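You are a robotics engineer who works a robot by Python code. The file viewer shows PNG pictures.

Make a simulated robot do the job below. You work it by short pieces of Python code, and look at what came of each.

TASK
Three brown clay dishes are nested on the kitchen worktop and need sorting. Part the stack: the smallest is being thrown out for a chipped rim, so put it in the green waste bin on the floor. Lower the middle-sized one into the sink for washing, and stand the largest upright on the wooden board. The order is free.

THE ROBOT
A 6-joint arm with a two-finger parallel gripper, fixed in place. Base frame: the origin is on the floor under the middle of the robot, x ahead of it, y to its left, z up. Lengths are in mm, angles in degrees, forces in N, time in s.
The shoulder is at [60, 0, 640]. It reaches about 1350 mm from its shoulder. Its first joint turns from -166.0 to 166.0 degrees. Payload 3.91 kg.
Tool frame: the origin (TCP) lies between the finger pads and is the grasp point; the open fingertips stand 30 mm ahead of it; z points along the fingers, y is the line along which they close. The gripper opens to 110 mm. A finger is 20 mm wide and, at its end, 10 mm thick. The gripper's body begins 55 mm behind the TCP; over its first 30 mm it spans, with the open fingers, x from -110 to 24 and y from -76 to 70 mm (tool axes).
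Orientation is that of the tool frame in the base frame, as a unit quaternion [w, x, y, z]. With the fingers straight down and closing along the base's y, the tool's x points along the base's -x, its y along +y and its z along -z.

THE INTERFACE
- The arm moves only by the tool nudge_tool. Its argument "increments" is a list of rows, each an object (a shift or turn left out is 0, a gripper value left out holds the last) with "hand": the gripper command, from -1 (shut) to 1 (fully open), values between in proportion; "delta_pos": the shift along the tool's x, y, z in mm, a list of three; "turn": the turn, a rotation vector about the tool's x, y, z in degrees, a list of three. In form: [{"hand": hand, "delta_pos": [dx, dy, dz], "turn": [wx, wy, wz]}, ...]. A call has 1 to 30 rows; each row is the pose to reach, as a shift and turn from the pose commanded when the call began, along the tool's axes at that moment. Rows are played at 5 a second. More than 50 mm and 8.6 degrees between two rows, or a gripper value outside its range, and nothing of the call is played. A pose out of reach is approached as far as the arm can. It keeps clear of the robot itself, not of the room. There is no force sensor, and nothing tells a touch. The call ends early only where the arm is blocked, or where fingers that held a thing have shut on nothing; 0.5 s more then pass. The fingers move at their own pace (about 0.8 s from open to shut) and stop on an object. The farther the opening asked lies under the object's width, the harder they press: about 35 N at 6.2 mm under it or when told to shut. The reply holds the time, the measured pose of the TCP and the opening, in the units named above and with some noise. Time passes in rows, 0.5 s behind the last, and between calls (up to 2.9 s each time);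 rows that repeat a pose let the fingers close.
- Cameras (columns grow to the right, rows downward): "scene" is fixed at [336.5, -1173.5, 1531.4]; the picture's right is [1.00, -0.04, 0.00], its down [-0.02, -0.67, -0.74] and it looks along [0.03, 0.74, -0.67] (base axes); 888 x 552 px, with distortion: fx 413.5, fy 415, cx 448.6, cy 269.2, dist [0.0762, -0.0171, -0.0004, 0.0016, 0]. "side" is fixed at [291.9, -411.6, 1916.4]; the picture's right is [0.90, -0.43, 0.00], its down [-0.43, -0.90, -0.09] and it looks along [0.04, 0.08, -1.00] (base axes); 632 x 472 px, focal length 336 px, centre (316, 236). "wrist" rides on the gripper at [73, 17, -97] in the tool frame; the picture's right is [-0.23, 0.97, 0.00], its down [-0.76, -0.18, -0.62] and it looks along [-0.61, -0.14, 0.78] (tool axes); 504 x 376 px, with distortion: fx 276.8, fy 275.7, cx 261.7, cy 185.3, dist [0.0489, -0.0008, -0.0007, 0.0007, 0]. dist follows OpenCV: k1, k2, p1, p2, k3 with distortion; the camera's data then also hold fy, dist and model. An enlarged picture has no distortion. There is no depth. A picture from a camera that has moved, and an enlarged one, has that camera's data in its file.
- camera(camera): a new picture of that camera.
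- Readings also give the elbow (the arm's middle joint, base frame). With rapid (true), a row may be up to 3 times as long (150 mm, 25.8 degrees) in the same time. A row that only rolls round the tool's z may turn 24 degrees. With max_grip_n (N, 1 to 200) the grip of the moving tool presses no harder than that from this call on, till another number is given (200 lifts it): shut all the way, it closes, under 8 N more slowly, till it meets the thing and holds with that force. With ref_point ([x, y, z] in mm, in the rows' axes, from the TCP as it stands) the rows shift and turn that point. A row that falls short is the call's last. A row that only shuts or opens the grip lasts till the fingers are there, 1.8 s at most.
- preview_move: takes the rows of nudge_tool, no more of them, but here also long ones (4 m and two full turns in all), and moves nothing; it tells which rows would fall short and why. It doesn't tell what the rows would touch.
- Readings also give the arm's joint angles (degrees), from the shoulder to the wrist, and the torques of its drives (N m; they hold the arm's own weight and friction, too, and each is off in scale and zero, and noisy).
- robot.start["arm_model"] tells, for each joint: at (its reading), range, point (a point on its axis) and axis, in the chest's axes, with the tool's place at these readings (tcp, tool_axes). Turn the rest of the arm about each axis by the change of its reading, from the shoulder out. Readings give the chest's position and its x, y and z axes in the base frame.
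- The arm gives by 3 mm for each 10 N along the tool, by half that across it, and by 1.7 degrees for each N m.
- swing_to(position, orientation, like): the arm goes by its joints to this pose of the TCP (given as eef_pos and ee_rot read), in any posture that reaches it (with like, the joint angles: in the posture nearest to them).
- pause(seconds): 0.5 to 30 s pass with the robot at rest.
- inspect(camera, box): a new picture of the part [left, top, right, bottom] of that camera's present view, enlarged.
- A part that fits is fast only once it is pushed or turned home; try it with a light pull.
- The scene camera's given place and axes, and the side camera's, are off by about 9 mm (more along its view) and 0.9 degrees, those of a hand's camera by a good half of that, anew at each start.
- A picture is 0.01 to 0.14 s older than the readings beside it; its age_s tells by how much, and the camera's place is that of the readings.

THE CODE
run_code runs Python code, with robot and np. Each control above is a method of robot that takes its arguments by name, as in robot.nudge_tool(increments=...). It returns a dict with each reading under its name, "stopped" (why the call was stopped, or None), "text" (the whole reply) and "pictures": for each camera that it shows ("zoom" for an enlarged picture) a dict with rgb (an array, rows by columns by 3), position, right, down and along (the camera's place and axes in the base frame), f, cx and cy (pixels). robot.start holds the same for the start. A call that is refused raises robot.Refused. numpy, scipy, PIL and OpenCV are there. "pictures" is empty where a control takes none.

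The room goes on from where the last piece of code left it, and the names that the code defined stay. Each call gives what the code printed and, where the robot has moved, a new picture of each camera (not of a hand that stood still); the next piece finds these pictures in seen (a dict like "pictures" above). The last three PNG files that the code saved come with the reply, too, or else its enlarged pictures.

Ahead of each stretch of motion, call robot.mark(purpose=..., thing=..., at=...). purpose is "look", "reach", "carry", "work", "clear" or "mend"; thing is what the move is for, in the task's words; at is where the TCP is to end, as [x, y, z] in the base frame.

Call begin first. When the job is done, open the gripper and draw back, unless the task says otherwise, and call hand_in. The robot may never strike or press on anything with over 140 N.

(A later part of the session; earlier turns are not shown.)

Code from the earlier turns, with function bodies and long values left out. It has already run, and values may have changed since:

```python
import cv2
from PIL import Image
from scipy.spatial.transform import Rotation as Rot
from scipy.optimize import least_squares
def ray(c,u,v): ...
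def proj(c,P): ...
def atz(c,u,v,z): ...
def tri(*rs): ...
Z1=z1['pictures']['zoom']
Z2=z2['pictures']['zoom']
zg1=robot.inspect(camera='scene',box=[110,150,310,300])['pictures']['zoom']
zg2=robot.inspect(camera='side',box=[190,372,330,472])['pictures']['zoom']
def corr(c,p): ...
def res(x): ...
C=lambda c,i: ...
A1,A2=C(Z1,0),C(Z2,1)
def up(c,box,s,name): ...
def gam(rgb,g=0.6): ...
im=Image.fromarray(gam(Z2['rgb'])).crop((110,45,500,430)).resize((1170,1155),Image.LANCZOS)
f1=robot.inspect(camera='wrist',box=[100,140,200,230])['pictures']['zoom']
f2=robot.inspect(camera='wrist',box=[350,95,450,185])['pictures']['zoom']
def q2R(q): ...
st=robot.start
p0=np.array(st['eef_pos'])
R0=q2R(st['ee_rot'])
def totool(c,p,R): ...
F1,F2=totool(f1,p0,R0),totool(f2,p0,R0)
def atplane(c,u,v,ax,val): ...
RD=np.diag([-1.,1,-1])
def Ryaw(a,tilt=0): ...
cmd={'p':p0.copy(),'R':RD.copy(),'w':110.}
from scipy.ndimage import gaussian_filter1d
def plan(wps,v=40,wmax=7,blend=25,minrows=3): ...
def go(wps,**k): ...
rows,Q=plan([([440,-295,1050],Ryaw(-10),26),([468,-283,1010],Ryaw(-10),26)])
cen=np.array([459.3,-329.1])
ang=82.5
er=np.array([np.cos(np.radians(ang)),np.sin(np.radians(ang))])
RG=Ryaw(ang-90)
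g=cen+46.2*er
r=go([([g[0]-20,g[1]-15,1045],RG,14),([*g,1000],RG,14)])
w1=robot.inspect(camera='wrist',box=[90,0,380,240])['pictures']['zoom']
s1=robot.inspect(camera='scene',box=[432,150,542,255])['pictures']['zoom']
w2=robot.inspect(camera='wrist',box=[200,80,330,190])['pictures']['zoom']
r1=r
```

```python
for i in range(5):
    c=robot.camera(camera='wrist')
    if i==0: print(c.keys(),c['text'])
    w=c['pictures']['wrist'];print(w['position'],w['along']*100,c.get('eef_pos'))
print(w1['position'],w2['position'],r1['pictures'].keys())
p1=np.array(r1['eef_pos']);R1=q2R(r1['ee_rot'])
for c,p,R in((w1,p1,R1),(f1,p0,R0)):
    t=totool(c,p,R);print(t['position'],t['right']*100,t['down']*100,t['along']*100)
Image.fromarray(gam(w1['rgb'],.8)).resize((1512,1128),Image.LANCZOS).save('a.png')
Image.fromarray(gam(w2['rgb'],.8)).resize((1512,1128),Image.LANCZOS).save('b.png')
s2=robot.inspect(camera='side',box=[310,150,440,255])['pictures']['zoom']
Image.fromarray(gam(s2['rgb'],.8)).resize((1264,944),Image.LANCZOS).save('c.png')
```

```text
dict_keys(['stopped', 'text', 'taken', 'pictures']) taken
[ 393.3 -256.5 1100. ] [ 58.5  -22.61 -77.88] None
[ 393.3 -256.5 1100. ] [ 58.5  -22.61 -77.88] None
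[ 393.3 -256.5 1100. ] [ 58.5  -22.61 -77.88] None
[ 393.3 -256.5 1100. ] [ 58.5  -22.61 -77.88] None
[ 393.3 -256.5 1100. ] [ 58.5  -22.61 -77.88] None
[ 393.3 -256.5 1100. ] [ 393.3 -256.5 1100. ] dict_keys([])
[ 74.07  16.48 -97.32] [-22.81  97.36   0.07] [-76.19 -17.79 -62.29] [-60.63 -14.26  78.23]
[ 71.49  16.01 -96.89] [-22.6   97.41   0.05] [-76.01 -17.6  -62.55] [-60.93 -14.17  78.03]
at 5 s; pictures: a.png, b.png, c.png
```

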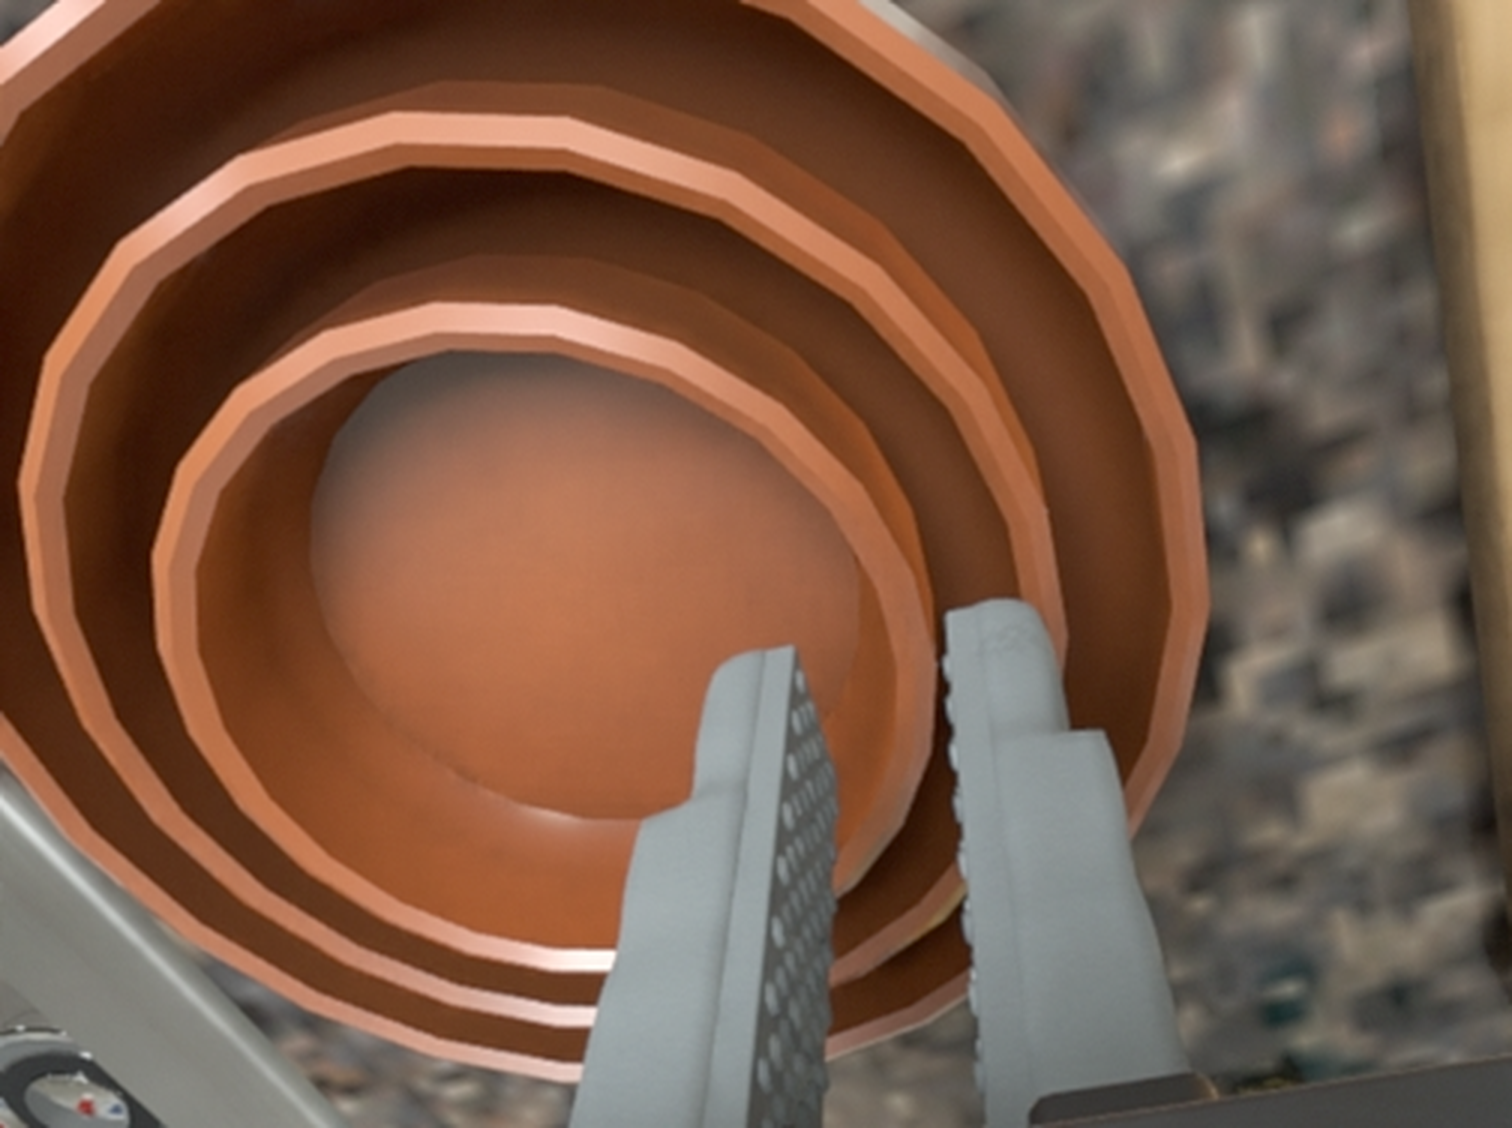

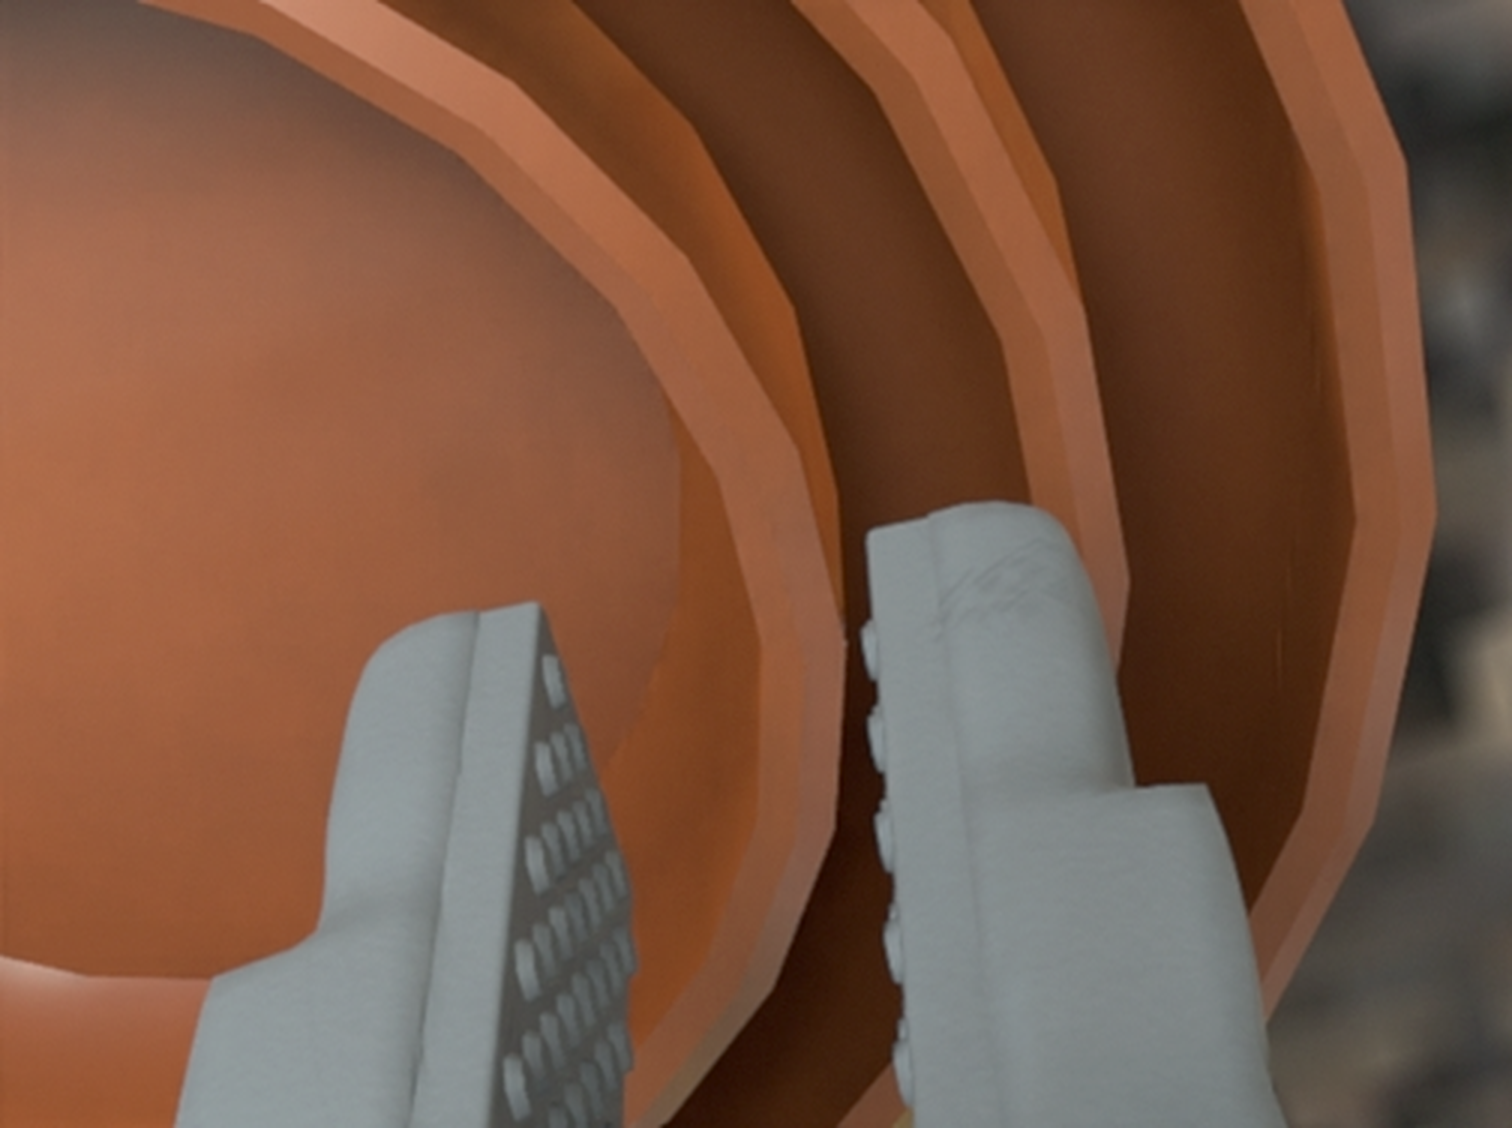

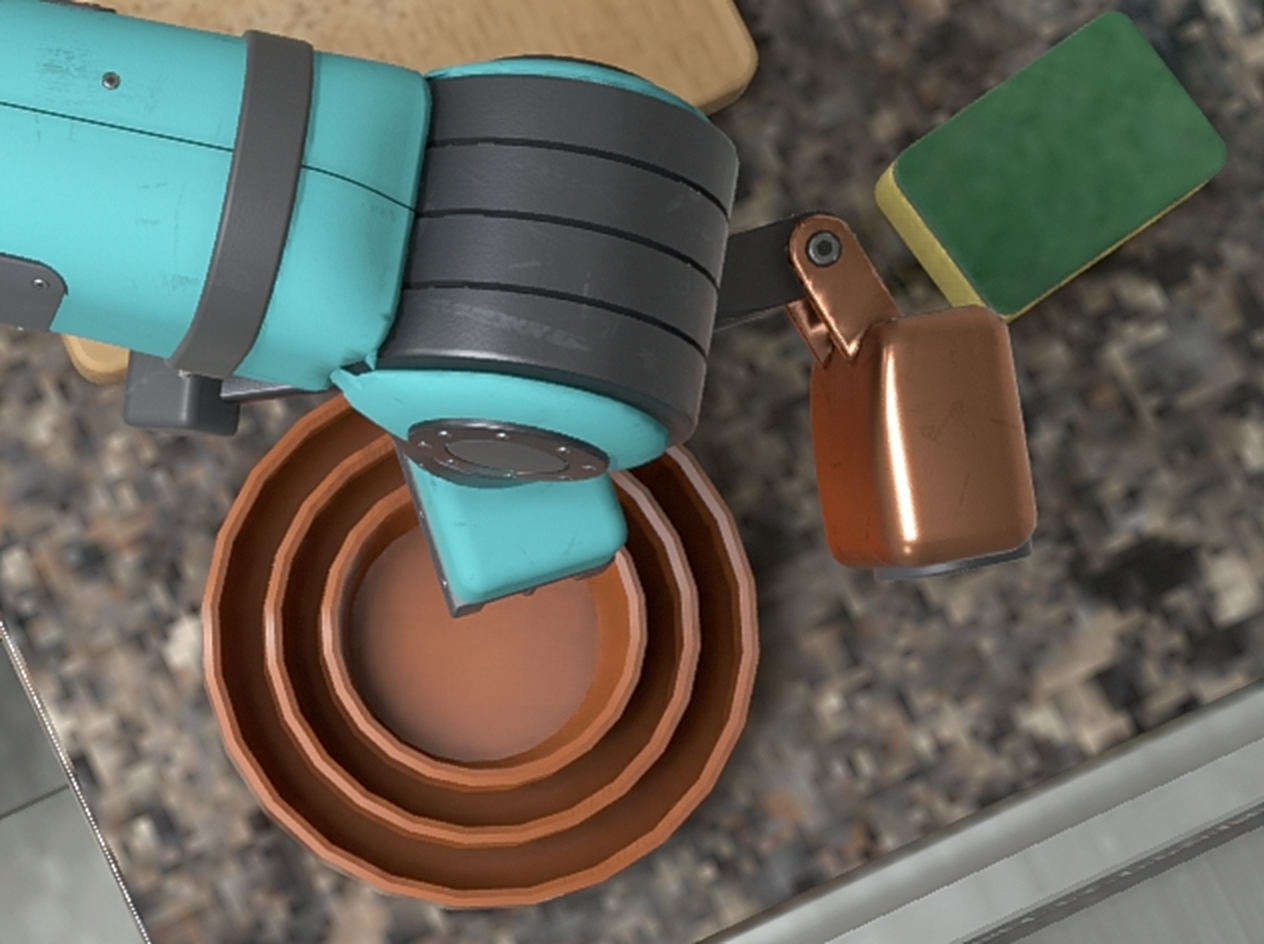

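```python
al=np.array([-.6078,-.1421,.7813]);al/=np.linalg.norm(al)
ri=np.array([-.227,.9739,0.0]);ri-=al*(ri@al);ri/=np.linalg.norm(ri);dn=np.cross(al,ri)
def wt(c,x=None):
    c=dict(c);c.update(position=np.array([73,17,-97.]),right=ri,down=dn,along=al)
    return corr(c,WX if x is None else x)
def linedist(c,P,Q,uv):
    a,b=proj(c,np.array([P,Q]));d=(b-a)/np.linalg.norm(b-a);e=np.array(uv)-a
    return d[0]*e[1]-d[1]*e[0]
Sv=np.array([(161,650),(153,558),(177,463),(235,385),(323,330),(435,301),(557,306),(678,340),(785,405),(865,487),(912,578),(935,668),(931,755),(901,830)])/3
Mv=np.array([(33,610),(20,485),(46,358),(118,243),(238,157),(393,111),(568,116),(738,168),(880,264),(985,385),(1046,510),(1068,640)])/3
Lv=np.array([(998,100),(1127,268),(1196,443),(1210,610),(1180,755),(76,838),(435,1057)])/3
def vang(vs,z):
    o=[]
    for u,v in vs:
        P=atz(w1,u,v,z-5)-[*cen,0];o.append(np.degrees(np.arctan2(P[1],P[0])))
    return np.array(o)
angs=[np.round(vang(v,z)/15)*15 for v,z in((Sv,946.7),(Mv,942),(Lv,936.4))]
print(vang(Sv,946.7),vang(Mv,942),vang(Lv,936))
def res(x):
    cx=x[:6];hw,zt,off,w=x[6:10]
    r=list(cx[:3]/4)+list(cx[3:]/.4)+[(hw-9.7)/.4,(zt-29.8)/.4,(off-.3)/.3,(w-15.3)/.8]
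    a,b,c=wt(f1,cx),wt(f2,cx),wt(w2,cx)
    for cam,P,uv in((a,[hw,-55-off,zt],(306,65)),(a,[-hw,-55-off,zt],(365,176)),(b,[hw,55+off,zt],(121,72.5)),(b,[-hw,55+off,zt],(121,206)),
       (c,[hw,-w/2-off,zt],(538/3,601/3)),(c,[hw,w/2+off,zt],(867/3,529/3)),(c,[-hw,-w/2-off,zt],(630/3,885/3))):
        r+=list((proj(cam,np.array(P))[0]-uv)/1.5)
    for cam,y,uv in((a,-55-off,(151.5,375)),(b,55+off,(341,375)),(c,-w/2-off,(490/3,1127/3)),(c,w/2+off,(915/3,1127/3))):
        r.append(linedist(cam,[hw,y,30],[hw,y,-10],uv)/1.5)
    Rt=Rot.from_rotvec(np.radians(x[19:22])).as_matrix()@RG
    r+=list((x[19:22]-[-.3,-.15,0])/[.2,.2,1])
    d=wt(w1,cx)
    for i,(vs,an,r0) in enumerate(zip((Sv,Mv,Lv),angs,(52.3,70.5,90.5))):
        P=np.stack([x[10]+x[13+i]*np.cos(np.radians(an)),x[11]+x[13+i]*np.sin(np.radians(an)),0*an+x[16+i]],1)
        r+=list(((proj(d,(P-cmd['p'])@Rt)-vs)/1).ravel());r.append((x[13+i]-r0*x[12])/.3)
    r.append((x[12]-1)/.005)
    return np.array(r)
s=least_squares(res,[0]*6+[9.7,30,.3,15.3,*cen,1,52.3,70.5,90.5,946.7,942,936.4,0,0,0])
print(s.x[:6],s.x[6:10],s.x[10:],s.cost);print(s.fun[:28])
WX=s.x[:6].copy()
cw=wt(w2)
for uv in((1085,560),(1135,785),(1205,783),(1280,1120),(355,700),(322,925),(215,977)):print(atplane(cw,uv[0]/3,uv[1]/3,0,9))
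# scene check of the near fingertip
P=cmd['p']+RG@np.array([0,-7.6-9,30]);print(proj(C(s1,0),P),'seen 418,284')
```

```text
[-108.25 -123.23 -139.71 -156.12 -173.1   168.71  150.27  131.68  113.21
   95.85   79.42   63.86   48.7    34.38] [-111.66 -126.61 -142.22 -158.36 -175.1   167.7   150.1   132.67  115.64
   98.77   82.98   66.73] [116.53 100.19  84.14  68.27  52.96 -84.29 -43.24]
[10.37  0.67 -0.64  0.08 -2.46  0.31] [ 9.95 29.81  0.44 16.4 ] [ 466.17 -334.2     1.     51.72   69.95   91.19  933.95  931.84  938.29
   -1.63   -2.4     1.38] 3449.6484502401204
[ 2.59  0.17 -0.16  0.2  -6.14  0.78  0.62  0.02  0.46  1.37 -4.64 -0.87
 -1.42 -0.93  4.4  -3.97  3.06 -0.12 -0.26 -1.83 -0.39 -1.41  0.93  1.51
  3.42 -6.65  1.19  1.06]
[ 9.   19.07 23.55]
[ 9.   19.27  4.54]
[ 9.   22.22  3.69]
[  9.    22.07 -18.13]
[  9.   -18.31  24.74]
[  9.   -18.16   6.07]
[  9.   -23.04   3.71]
[[422.74 279.77]] seen 418,284
at 5 s; pictures: none, as the robot has not moved
```

```python
angs=[-120.-15*np.arange(14),-120.-15*np.arange(12),np.array([120,105,90,75,60,-90,-45.])]
s=least_squares(res,[0]*6+[9.7,30,.3,15.3,*cen,1,52.3,70.5,90.5,946.7,942,936.4,0,0,0],loss='soft_l1')
print(s.x[:6],s.x[6:10],s.x[10:],s.cost);print(s.fun)
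WX=s.x[:6].copy();fit1=s.x.copy()
cw=wt(w2)
for uv in((1085,560),(1135,785),(1205,783),(1280,1120),(355,700),(322,925),(215,977)):print(atplane(cw,uv[0]/3,uv[1]/3,0,9))
Rt=Rot.from_rotvec(np.radians(s.x[19:22])).as_matrix()@RG
print('S centre in tool',(np.r_[s.x[10:12],s.x[16]]-cmd['p'])@Rt,(np.r_[s.x[10:12],s.x[16]]-cmd['p'])@RG)
```

```text
[ 5.5   0.32 -5.68 -0.13  0.14  0.3 ] [ 9.54 29.83  0.41 16.52] [ 462.3  -331.39    1.     52.39   70.49   90.46  947.73  942.8   937.11
   -0.66   -0.09   -0.02] 20.639502457067728
[ 1.38  0.08 -1.42 -0.33  0.36  0.76 -0.4   0.08  0.36  1.52  0.04  0.74
 -0.13 -0.65 -0.03 -1.19  0.34 -0.18  0.95 -0.21 -0.04  0.3   0.85  1.59
 -1.66 -1.4   0.11  0.84 -1.79  0.32 -0.02 -1.36 -1.11 -0.29 -0.88  0.27
  1.12  0.25  1.16  0.27  0.34 -0.08  0.31  0.05 -0.1  -0.23  0.59 -0.83
 -0.04 -0.53 -0.16  1.06 -0.25  0.75  0.19  0.31 -0.42  0.7  -0.6   0.31
  0.14 -0.24 -0.42 -0.52 -0.14 -0.41  0.4  -0.21  0.2  -0.42  0.36  0.02
 -0.2   0.21 -0.59  1.17  0.06  0.67  0.3   0.05  0.79  1.18  0.45 -0.47
 -0.04 -0.75  0.36 -0.29  0.08 -0.14 -0.27  0.16 -1.46  0.44 -2.13 -2.63
  0.26 -0.27  0.64 -0.14 -0.  ]
[ 9.   19.22 23.02]
[ 9.   19.33  2.52]
[ 9.   22.27  1.6 ]
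[  9.    21.97 -21.29]
[  9.   -18.56  24.46]
[  9.   -18.04   4.29]
[  9.   -22.86   1.8 ]
S centre in tool [ -3.13 -47.49  52.82] [ -3.28 -48.08  52.27]
at 5 s; pictures: none, as the robot has not moved
```

```python
cen=fit1[10:12].copy()
def wb(c,p,R):
    c=wt(c);c['position']=p+R@c['position']
    for k in('right','down','along'):c[k]=R@c[k]
    return c
W1=wb(w1,cmd['p'],Rt);W2=wb(w2,cmd['p'],Rt)
def ring(pts,r0,z0):
    def f(x):
        return np.concatenate([proj(c,np.array([cen[0]+x[0]*np.cos(np.radians(a)),cen[1]+x[0]*np.sin(np.radians(a)),x[1]]))[0]-np.array(uv)/3 for c,a,uv in pts])
    s=least_squares(f,[r0,z0]);return s.x,np.abs(s.fun).max()
print('S knee',ring([(W1,180,(477,255)),(W1,165,(588,258)),(W1,150,(700,292)),(W1,135,(793,350)),(W2,120,(693,124)),(W2,105,(794,307)),(W2,90,(838,492))],52,930))
print('M knee',ring([(W1,180,(452,80)),(W1,165,(602,87)),(W1,150,(752,138)),(W1,135,(877,220)),(W1,120,(975,330)),(W2,105,(1057,181))],70,925))
print('S inner',ring([(W1,180,(447,350)),(W1,165,(557,353)),(W1,225,(219,495)),(W2,135,(458,155)),(W2,120,(614,305)),(W2,105,(717,472)),(W2,90,(761,645)),(W2,75,(756,812))],47,946))
print('M inner',ring([(W1,180,(408,166)),(W1,225,(91,385)),(W1,240,(64,497)),(W2,120,(877,97)),(W2,105,(1000,338))],65,941))
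def fl(x):
    r=[np.linalg.norm(atz(W1,u/3,v/3,x[1])[:2]-cen)-x[0] for u,v in[(311,520),(335,430),(325,620),(380,712),(510,800),(620,820),(858,600)]]
    return r
print('S floor',least_squares(fl,[41,917]).x)
# orange side box on the wrist, in tool axes
Sc,Sd=C(s1,0),C(s2,1)
for uv in[(1038,530),(1005,315),(830,562),(885,578),(1030,555)]:
    print([ (atz(Sd,uv[0]/2,uv[1]/2,z)-cmd['p'])@RG for z in(1085,1140)])
print('body',(atz(Sd,452/2,615/2,1055)-cmd['p'])@RG, 'cam',(atz(Sd,125/2,420/2,1105)-cmd['p'])@RG,'wrist',(atz(Sd,738/2,160/2,1205)-cmd['p']),(atz(Sd,670/2,440/2,1205)-cmd['p']))
```

```text
S knee (array([ 54.4 , 946.38]), np.float64(53.27513099957122))
M knee (array([ 67.6 , 929.72]), np.float64(62.90125102578772))
S inner (array([ 48.44, 959.93]), np.float64(75.51063090191116))
M inner (array([ 64.34, 952.  ]), np.float64(76.25277447357752))
S floor [ 41.57 919.69]
[array([-131.29,  -80.65,  -85.  ]), array([-112.06,  -85.16, -140.  ])]
[array([-142.13,  -20.69,  -85.  ]), array([-122.17,  -29.2 , -140.  ])]
[array([-73.71, -72.22, -85.  ]), array([ -58.32,  -77.29, -140.  ])]
[array([-86.75, -80.91, -85.  ]), array([ -70.49,  -85.4 , -140.  ])]
[array([-126.93,  -86.61,  -85.  ]), array([-107.99,  -90.72, -140.  ])]
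body [ 25.66 -52.19 -55.  ] cam [ 101.5    18.95 -105.  ] wrist [ 51.52   8.6  205.  ] [  7.36 -45.81 205.  ]
at 5 s; pictures: none, as the robot has not moved
```

```python
print('S knee',ring([(W1,180,(477,255)),(W1,165,(588,258)),(W1,150,(700,292)),(W1,135,(793,350)),(W2,120,(693,124)),(W2,105,(794,307)),(W2,90,(838,492))],52,930))
sh=lambda pts,a,b:[(c,an+(a if c is W1 else b),uv) for c,an,uv in pts]
Sk=[(W1,180,(477,255)),(W1,165,(588,258)),(W1,150,(700,292)),(W1,135,(793,350)),(W2,120,(693,124)),(W2,105,(794,307)),(W2,90,(838,492))]
Mk=[(W1,180,(452,80)),(W1,165,(602,87)),(W1,150,(752,138)),(W1,135,(877,220)),(W1,120,(975,330)),(W2,105,(1057,181))]
Si=[(W1,180,(447,350)),(W1,165,(557,353)),(W1,225,(219,495)),(W2,135,(458,155)),(W2,120,(614,305)),(W2,105,(717,472)),(W2,90,(761,645)),(W2,75,(756,812))]
Mi=[(W1,180,(408,166)),(W1,225,(91,385)),(W1,240,(64,497)),(W2,120,(877,97)),(W2,105,(1000,338))]
for n,p in(('Sk',Sk),('Mk',Mk),('Si',Si),('Mi',Mi)):print(n,ring(sh(p,-15,-15),55,935))
```

```text
S knee (array([ 54.4 , 946.38]), np.float64(53.27513099957122))
Sk (array([ 52.2 , 926.79]), np.float64(1.2821604789697858))
Mk (array([ 70.23, 921.37]), np.float64(1.3818295375211278))
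Si (array([ 46.96, 946.74]), np.float64(1.8209276157143677))
Mi (array([ 65.2 , 942.47]), np.float64(1.845366189097959))
at 5 s; pictures: none, as the robot has not moved
```

```python
g=cen+45.3*er
robot.mark(purpose='reach',thing='smallest dish',at=[float(g[0]),float(g[1]),959.])
r=go([([*g,981],RG,14)],v=25)
w3=robot.inspect(camera='wrist',box=[60,0,380,240])['pictures']['zoom']
w4=robot.inspect(camera='wrist',box=[200,80,330,190])['pictures']['zoom']
def overlay(c,rings,name,s=3):
    im=cv2.resize(gam(c['rgb'],.8),None,fx=s,fy=s,interpolation=cv2.INTER_CUBIC)
    for ce,rr,z in rings:
        a=np.radians(np.arange(0,360,15));P=np.stack([ce[0]+rr*np.cos(a),ce[1]+rr*np.sin(a),0*a+z],1)
        for u,v in proj(c,P)*s:
            if abs(u)<1e4 and abs(v)<1e4: cv2.circle(im,(int(round(u)),int(round(v))),3,(0,255,0),-1)
    Image.fromarray(im).save(name)
rings=[(cen,52.39,947.73),(cen,70.49,942.8),(cen,90.46,937.1),(cen,65.2,942.5)]
overlay(wb(w3,cmd['p'],Rt),rings,'a.png');overlay(wb(w4,cmd['p'],Rt),rings,'b.png')
```

```text
4 rows; stopped: None
time: 6.4
eef_pos: [468.4, -285.9, 982.0]
ee_rot: [0.002, 0.066, 0.998, -0.003]
grip_width: 15.8
joint angles: [35.1, -9.6, 0.0, 108.9, -0.2, 80.2, -27.5]
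joint torques: [-0.47, -10.08, -0.99, -17.21, 0.69, -0.22, -0.13]
elbow: [16.6, 28.3, 1232.1]
joints allow a turn about the tool's z of: [200.0, -140.0]
chest position: [61.6, -0.8, 640.3]
chest axes: [[1.0, 0.0, -0.002], [0.0, 1.0, 0.0007], [0.002, -0.0007, 1.0]]
err [0.18 0.58 1.  ] [-0.36 -0.21 -0.07]
at 6 s; pictures: scene, wrist, side, a.png, b.png
```

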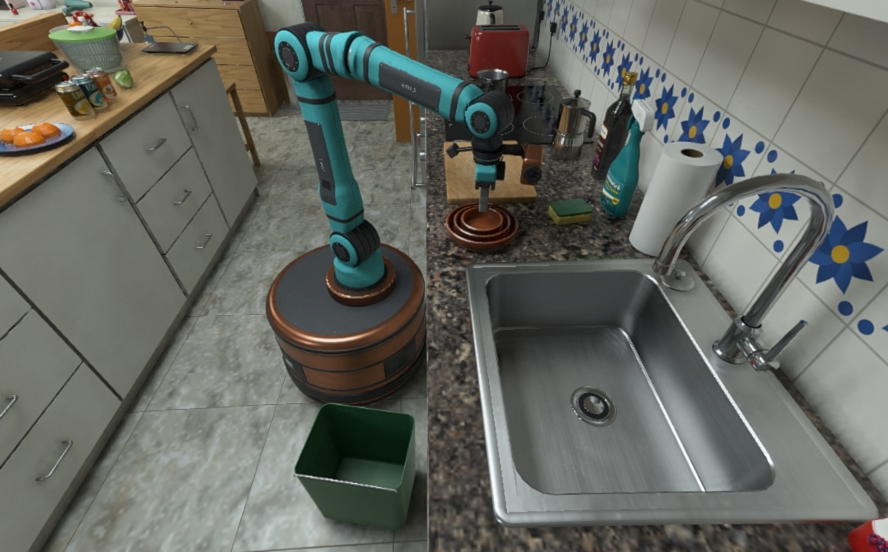

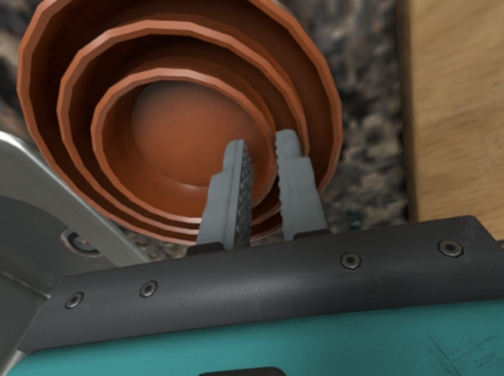

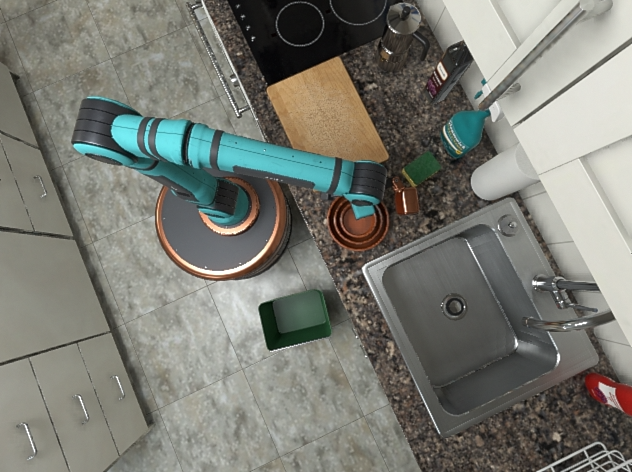

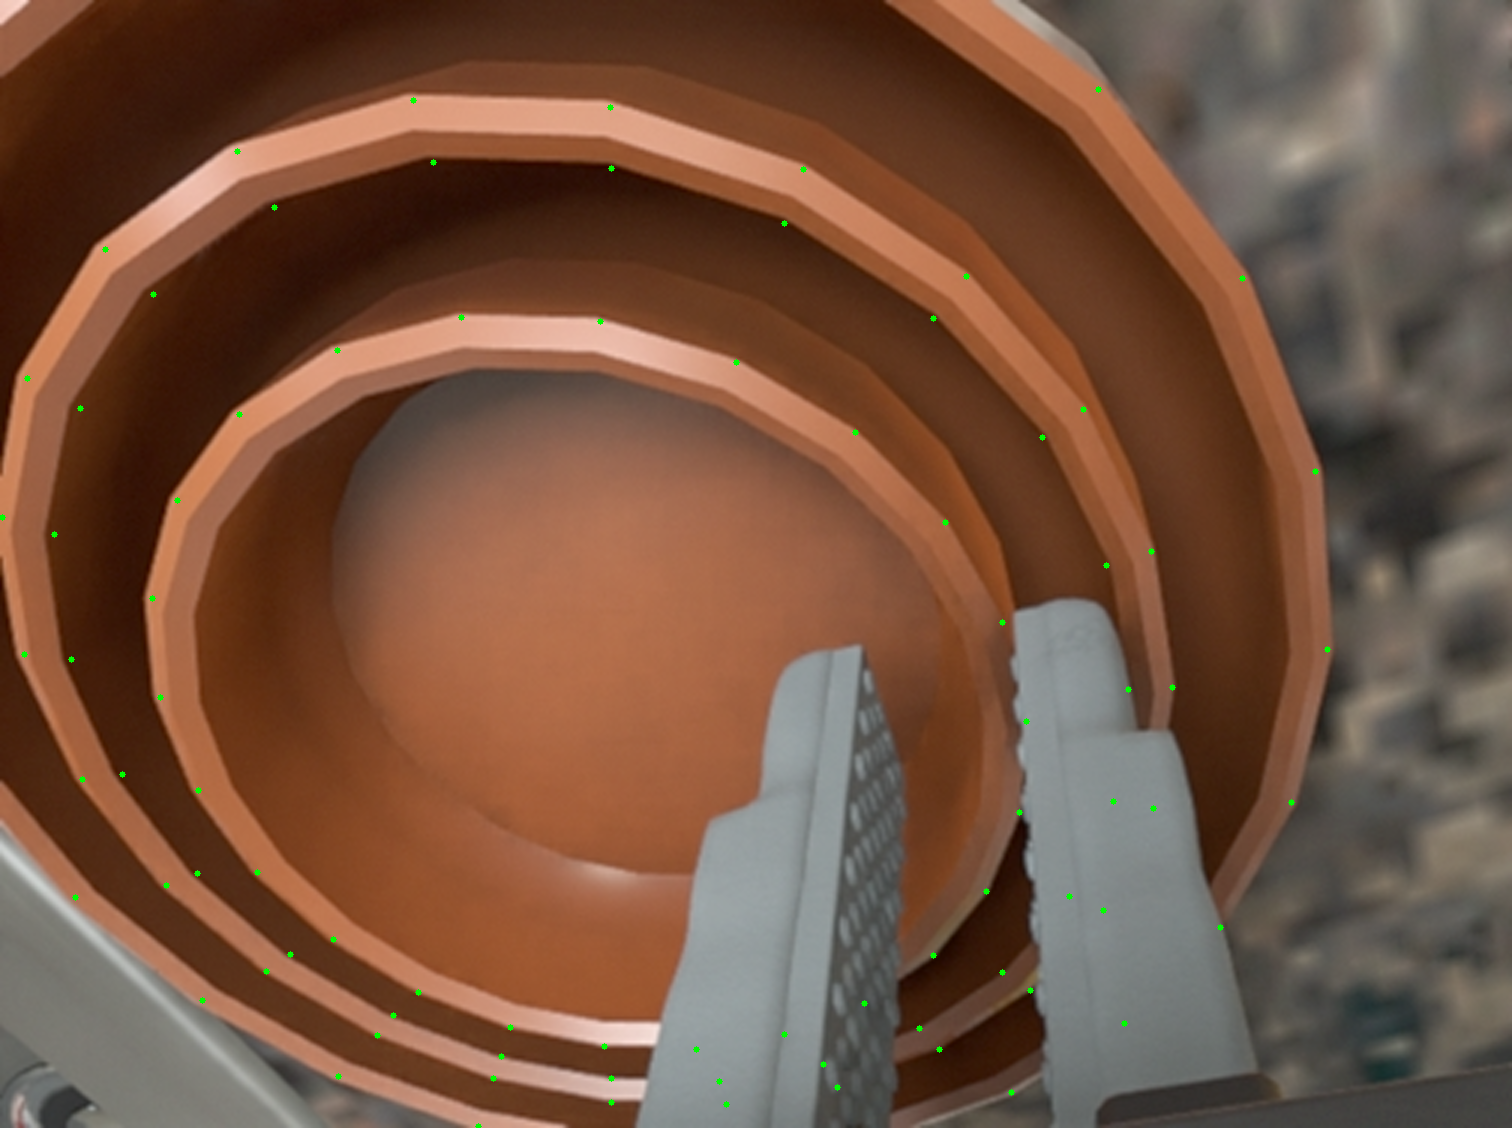

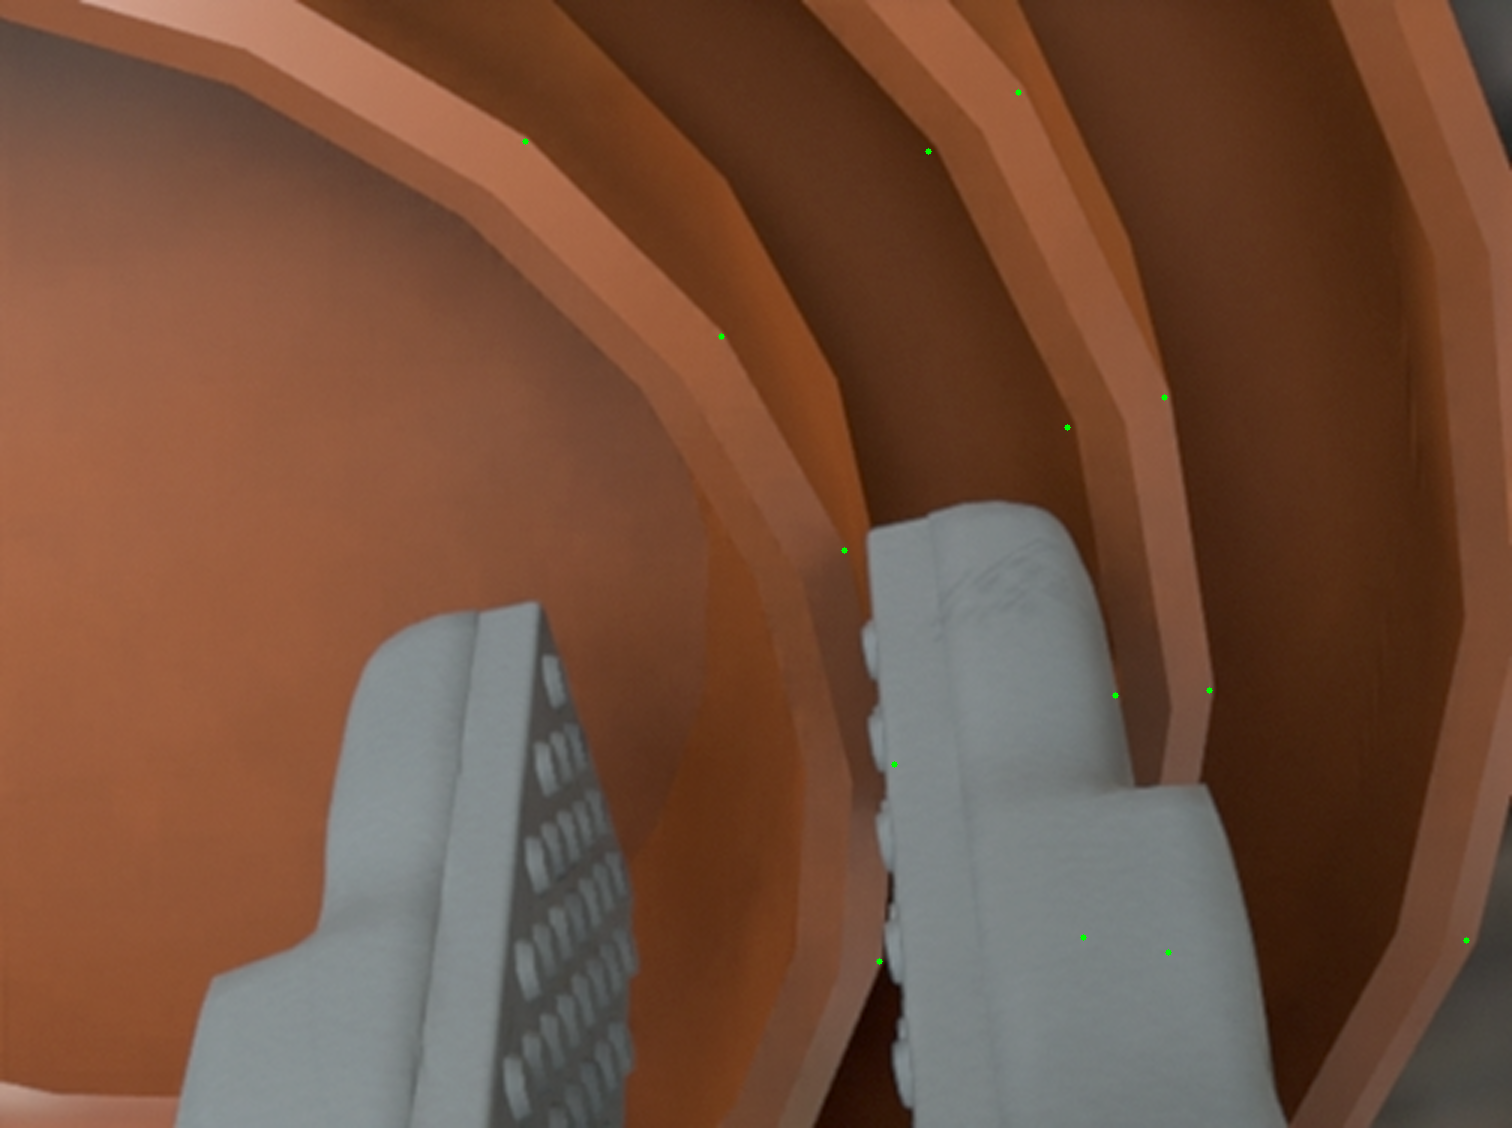

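```python
def grip_rows(rows,w,n=3,shift=None):
    last=rows[-1];out=list(rows)
    for i in range(n):
        d=np.array(last['delta_pos'])+(0 if shift is None else np.array(shift))
        out.append(dict(hand=float(w/55-1),delta_pos=[float(a) for a in d],turn=last['turn']))
    return out
def play(rows):
    r=robot.nudge_tool(increments=rows);l=rows[-1]
    cmd['p']=cmd['p']+cmd['R']@np.array(l['delta_pos']);cmd['R']=cmd['R']@Rot.from_rotvec(np.radians(l['turn'])).as_matrix();cmd['w']=(l['hand']+1)*55
    print(len(rows),'rows; stopped:',r['stopped']);print(r['text'])
    print('cmd',cmd['p'],'err',np.array(r['eef_pos'])-cmd['p'],np.degrees(Rot.from_matrix(q2R(r['ee_rot'])@cmd['R'].T).as_rotvec()))
    return r
rows,_=plan([([*g,960.5],RG,14)],v=10)
r=play(grip_rows(rows,0,2,shift=[0,1.0,0]))
w5=robot.inspect(camera='wrist',box=[30,0,380,260])['pictures']['zoom']
s5=robot.inspect(camera='scene',box=[432,170,542,260])['pictures']['zoom']
```

```text
8 rows; stopped: None
time: 8.2
eef_pos: [466.6, -283.4, 976.0]
ee_rot: [0.008, 0.066, 0.998, 0.005]
grip_width: 5.1
joint angles: [35.4, -9.5, 0.0, 109.6, 1.1, 79.4, -28.0]
joint torques: [-1.64, 4.04, -1.28, -2.7, -0.21, -0.62, -0.11]
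elbow: [16.6, 28.3, 1232.1]
joints allow a turn about the tool's z of: [200.0, -140.0]
chest position: [60.6, 0.4, 639.5]
chest axes: [[1.0, 0.0, -0.0004], [0.0, 1.0, -0.0001], [0.0004, 0.0001, 1.0]]
cmd [ 468.35 -285.49  960.5 ] err [-1.75  2.09 15.5 ] [ 0.51 -0.95 -0.07]
at 8 s; pictures: scene, wrist, side, 033_zoom.png, 034_zoom.png
```

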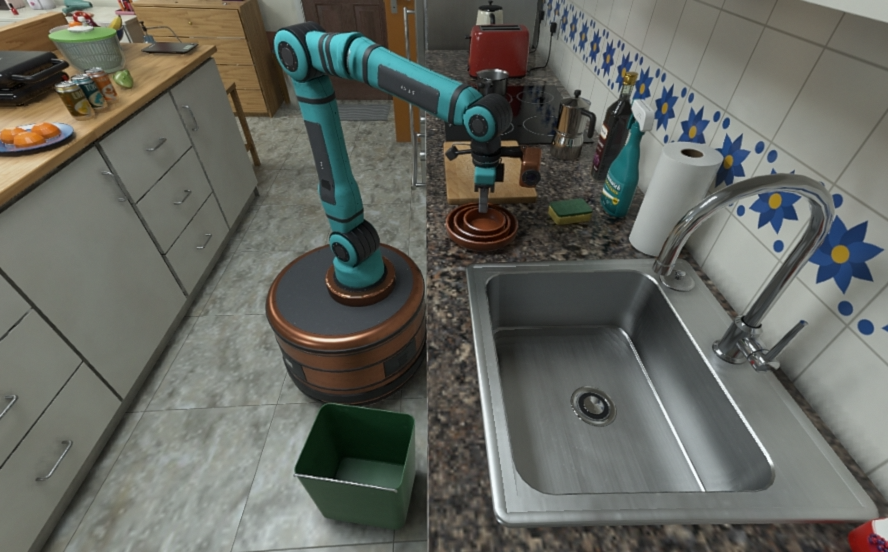

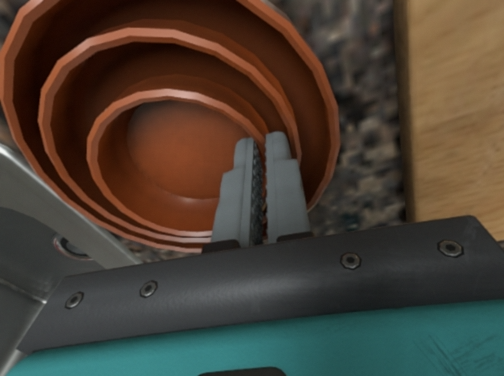

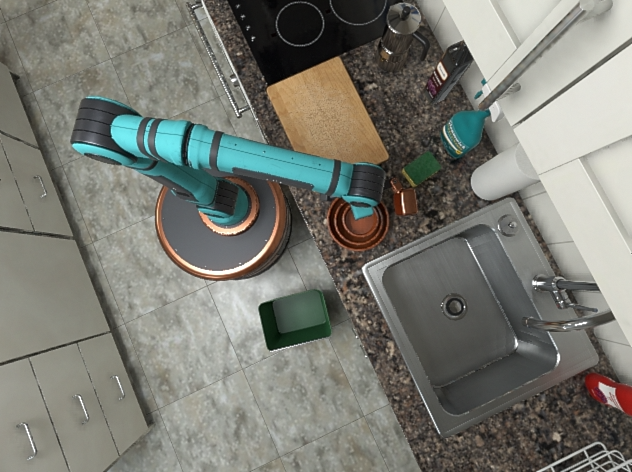

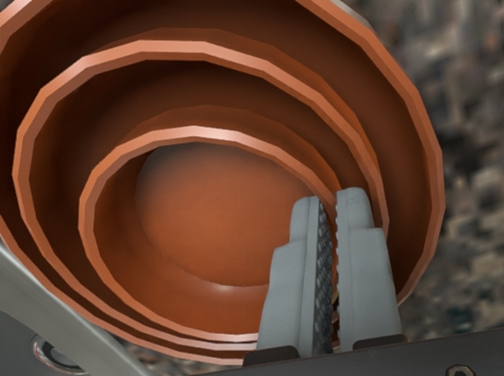

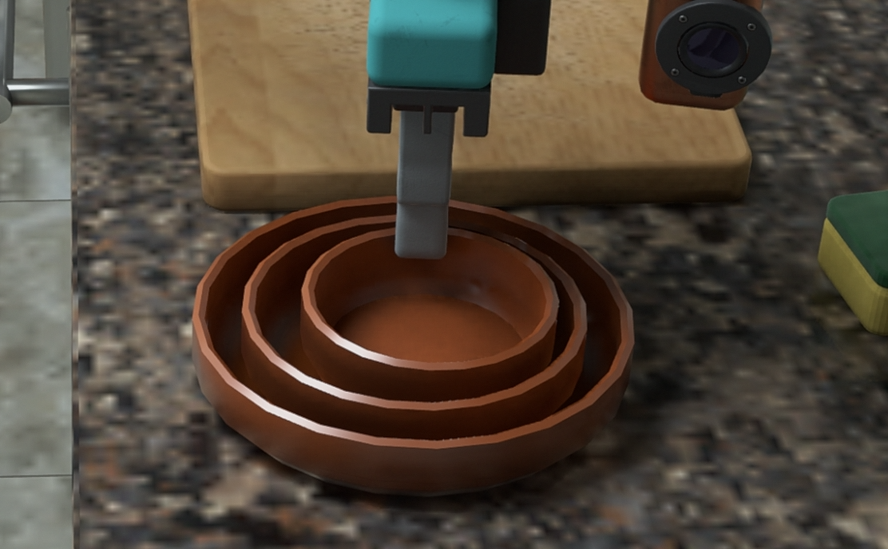

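```python
r5=r
w6=robot.inspect(camera='wrist',box=[200,90,330,200])['pictures']['zoom']
d5=robot.inspect(camera='side',box=[315,180,405,260])['pictures']['zoom']
def big(c,n,s=3,g=.8): Image.fromarray(gam(c['rgb'],g)).resize((c['rgb'].shape[1]*s,c['rgb'].shape[0]*s),Image.LANCZOS).save(n)
big(w5,'a.png');big(w6,'b.png');big(d5,'c.png',2)
```

```text
at 8 s; pictures: a.png, b.png, c.png
```

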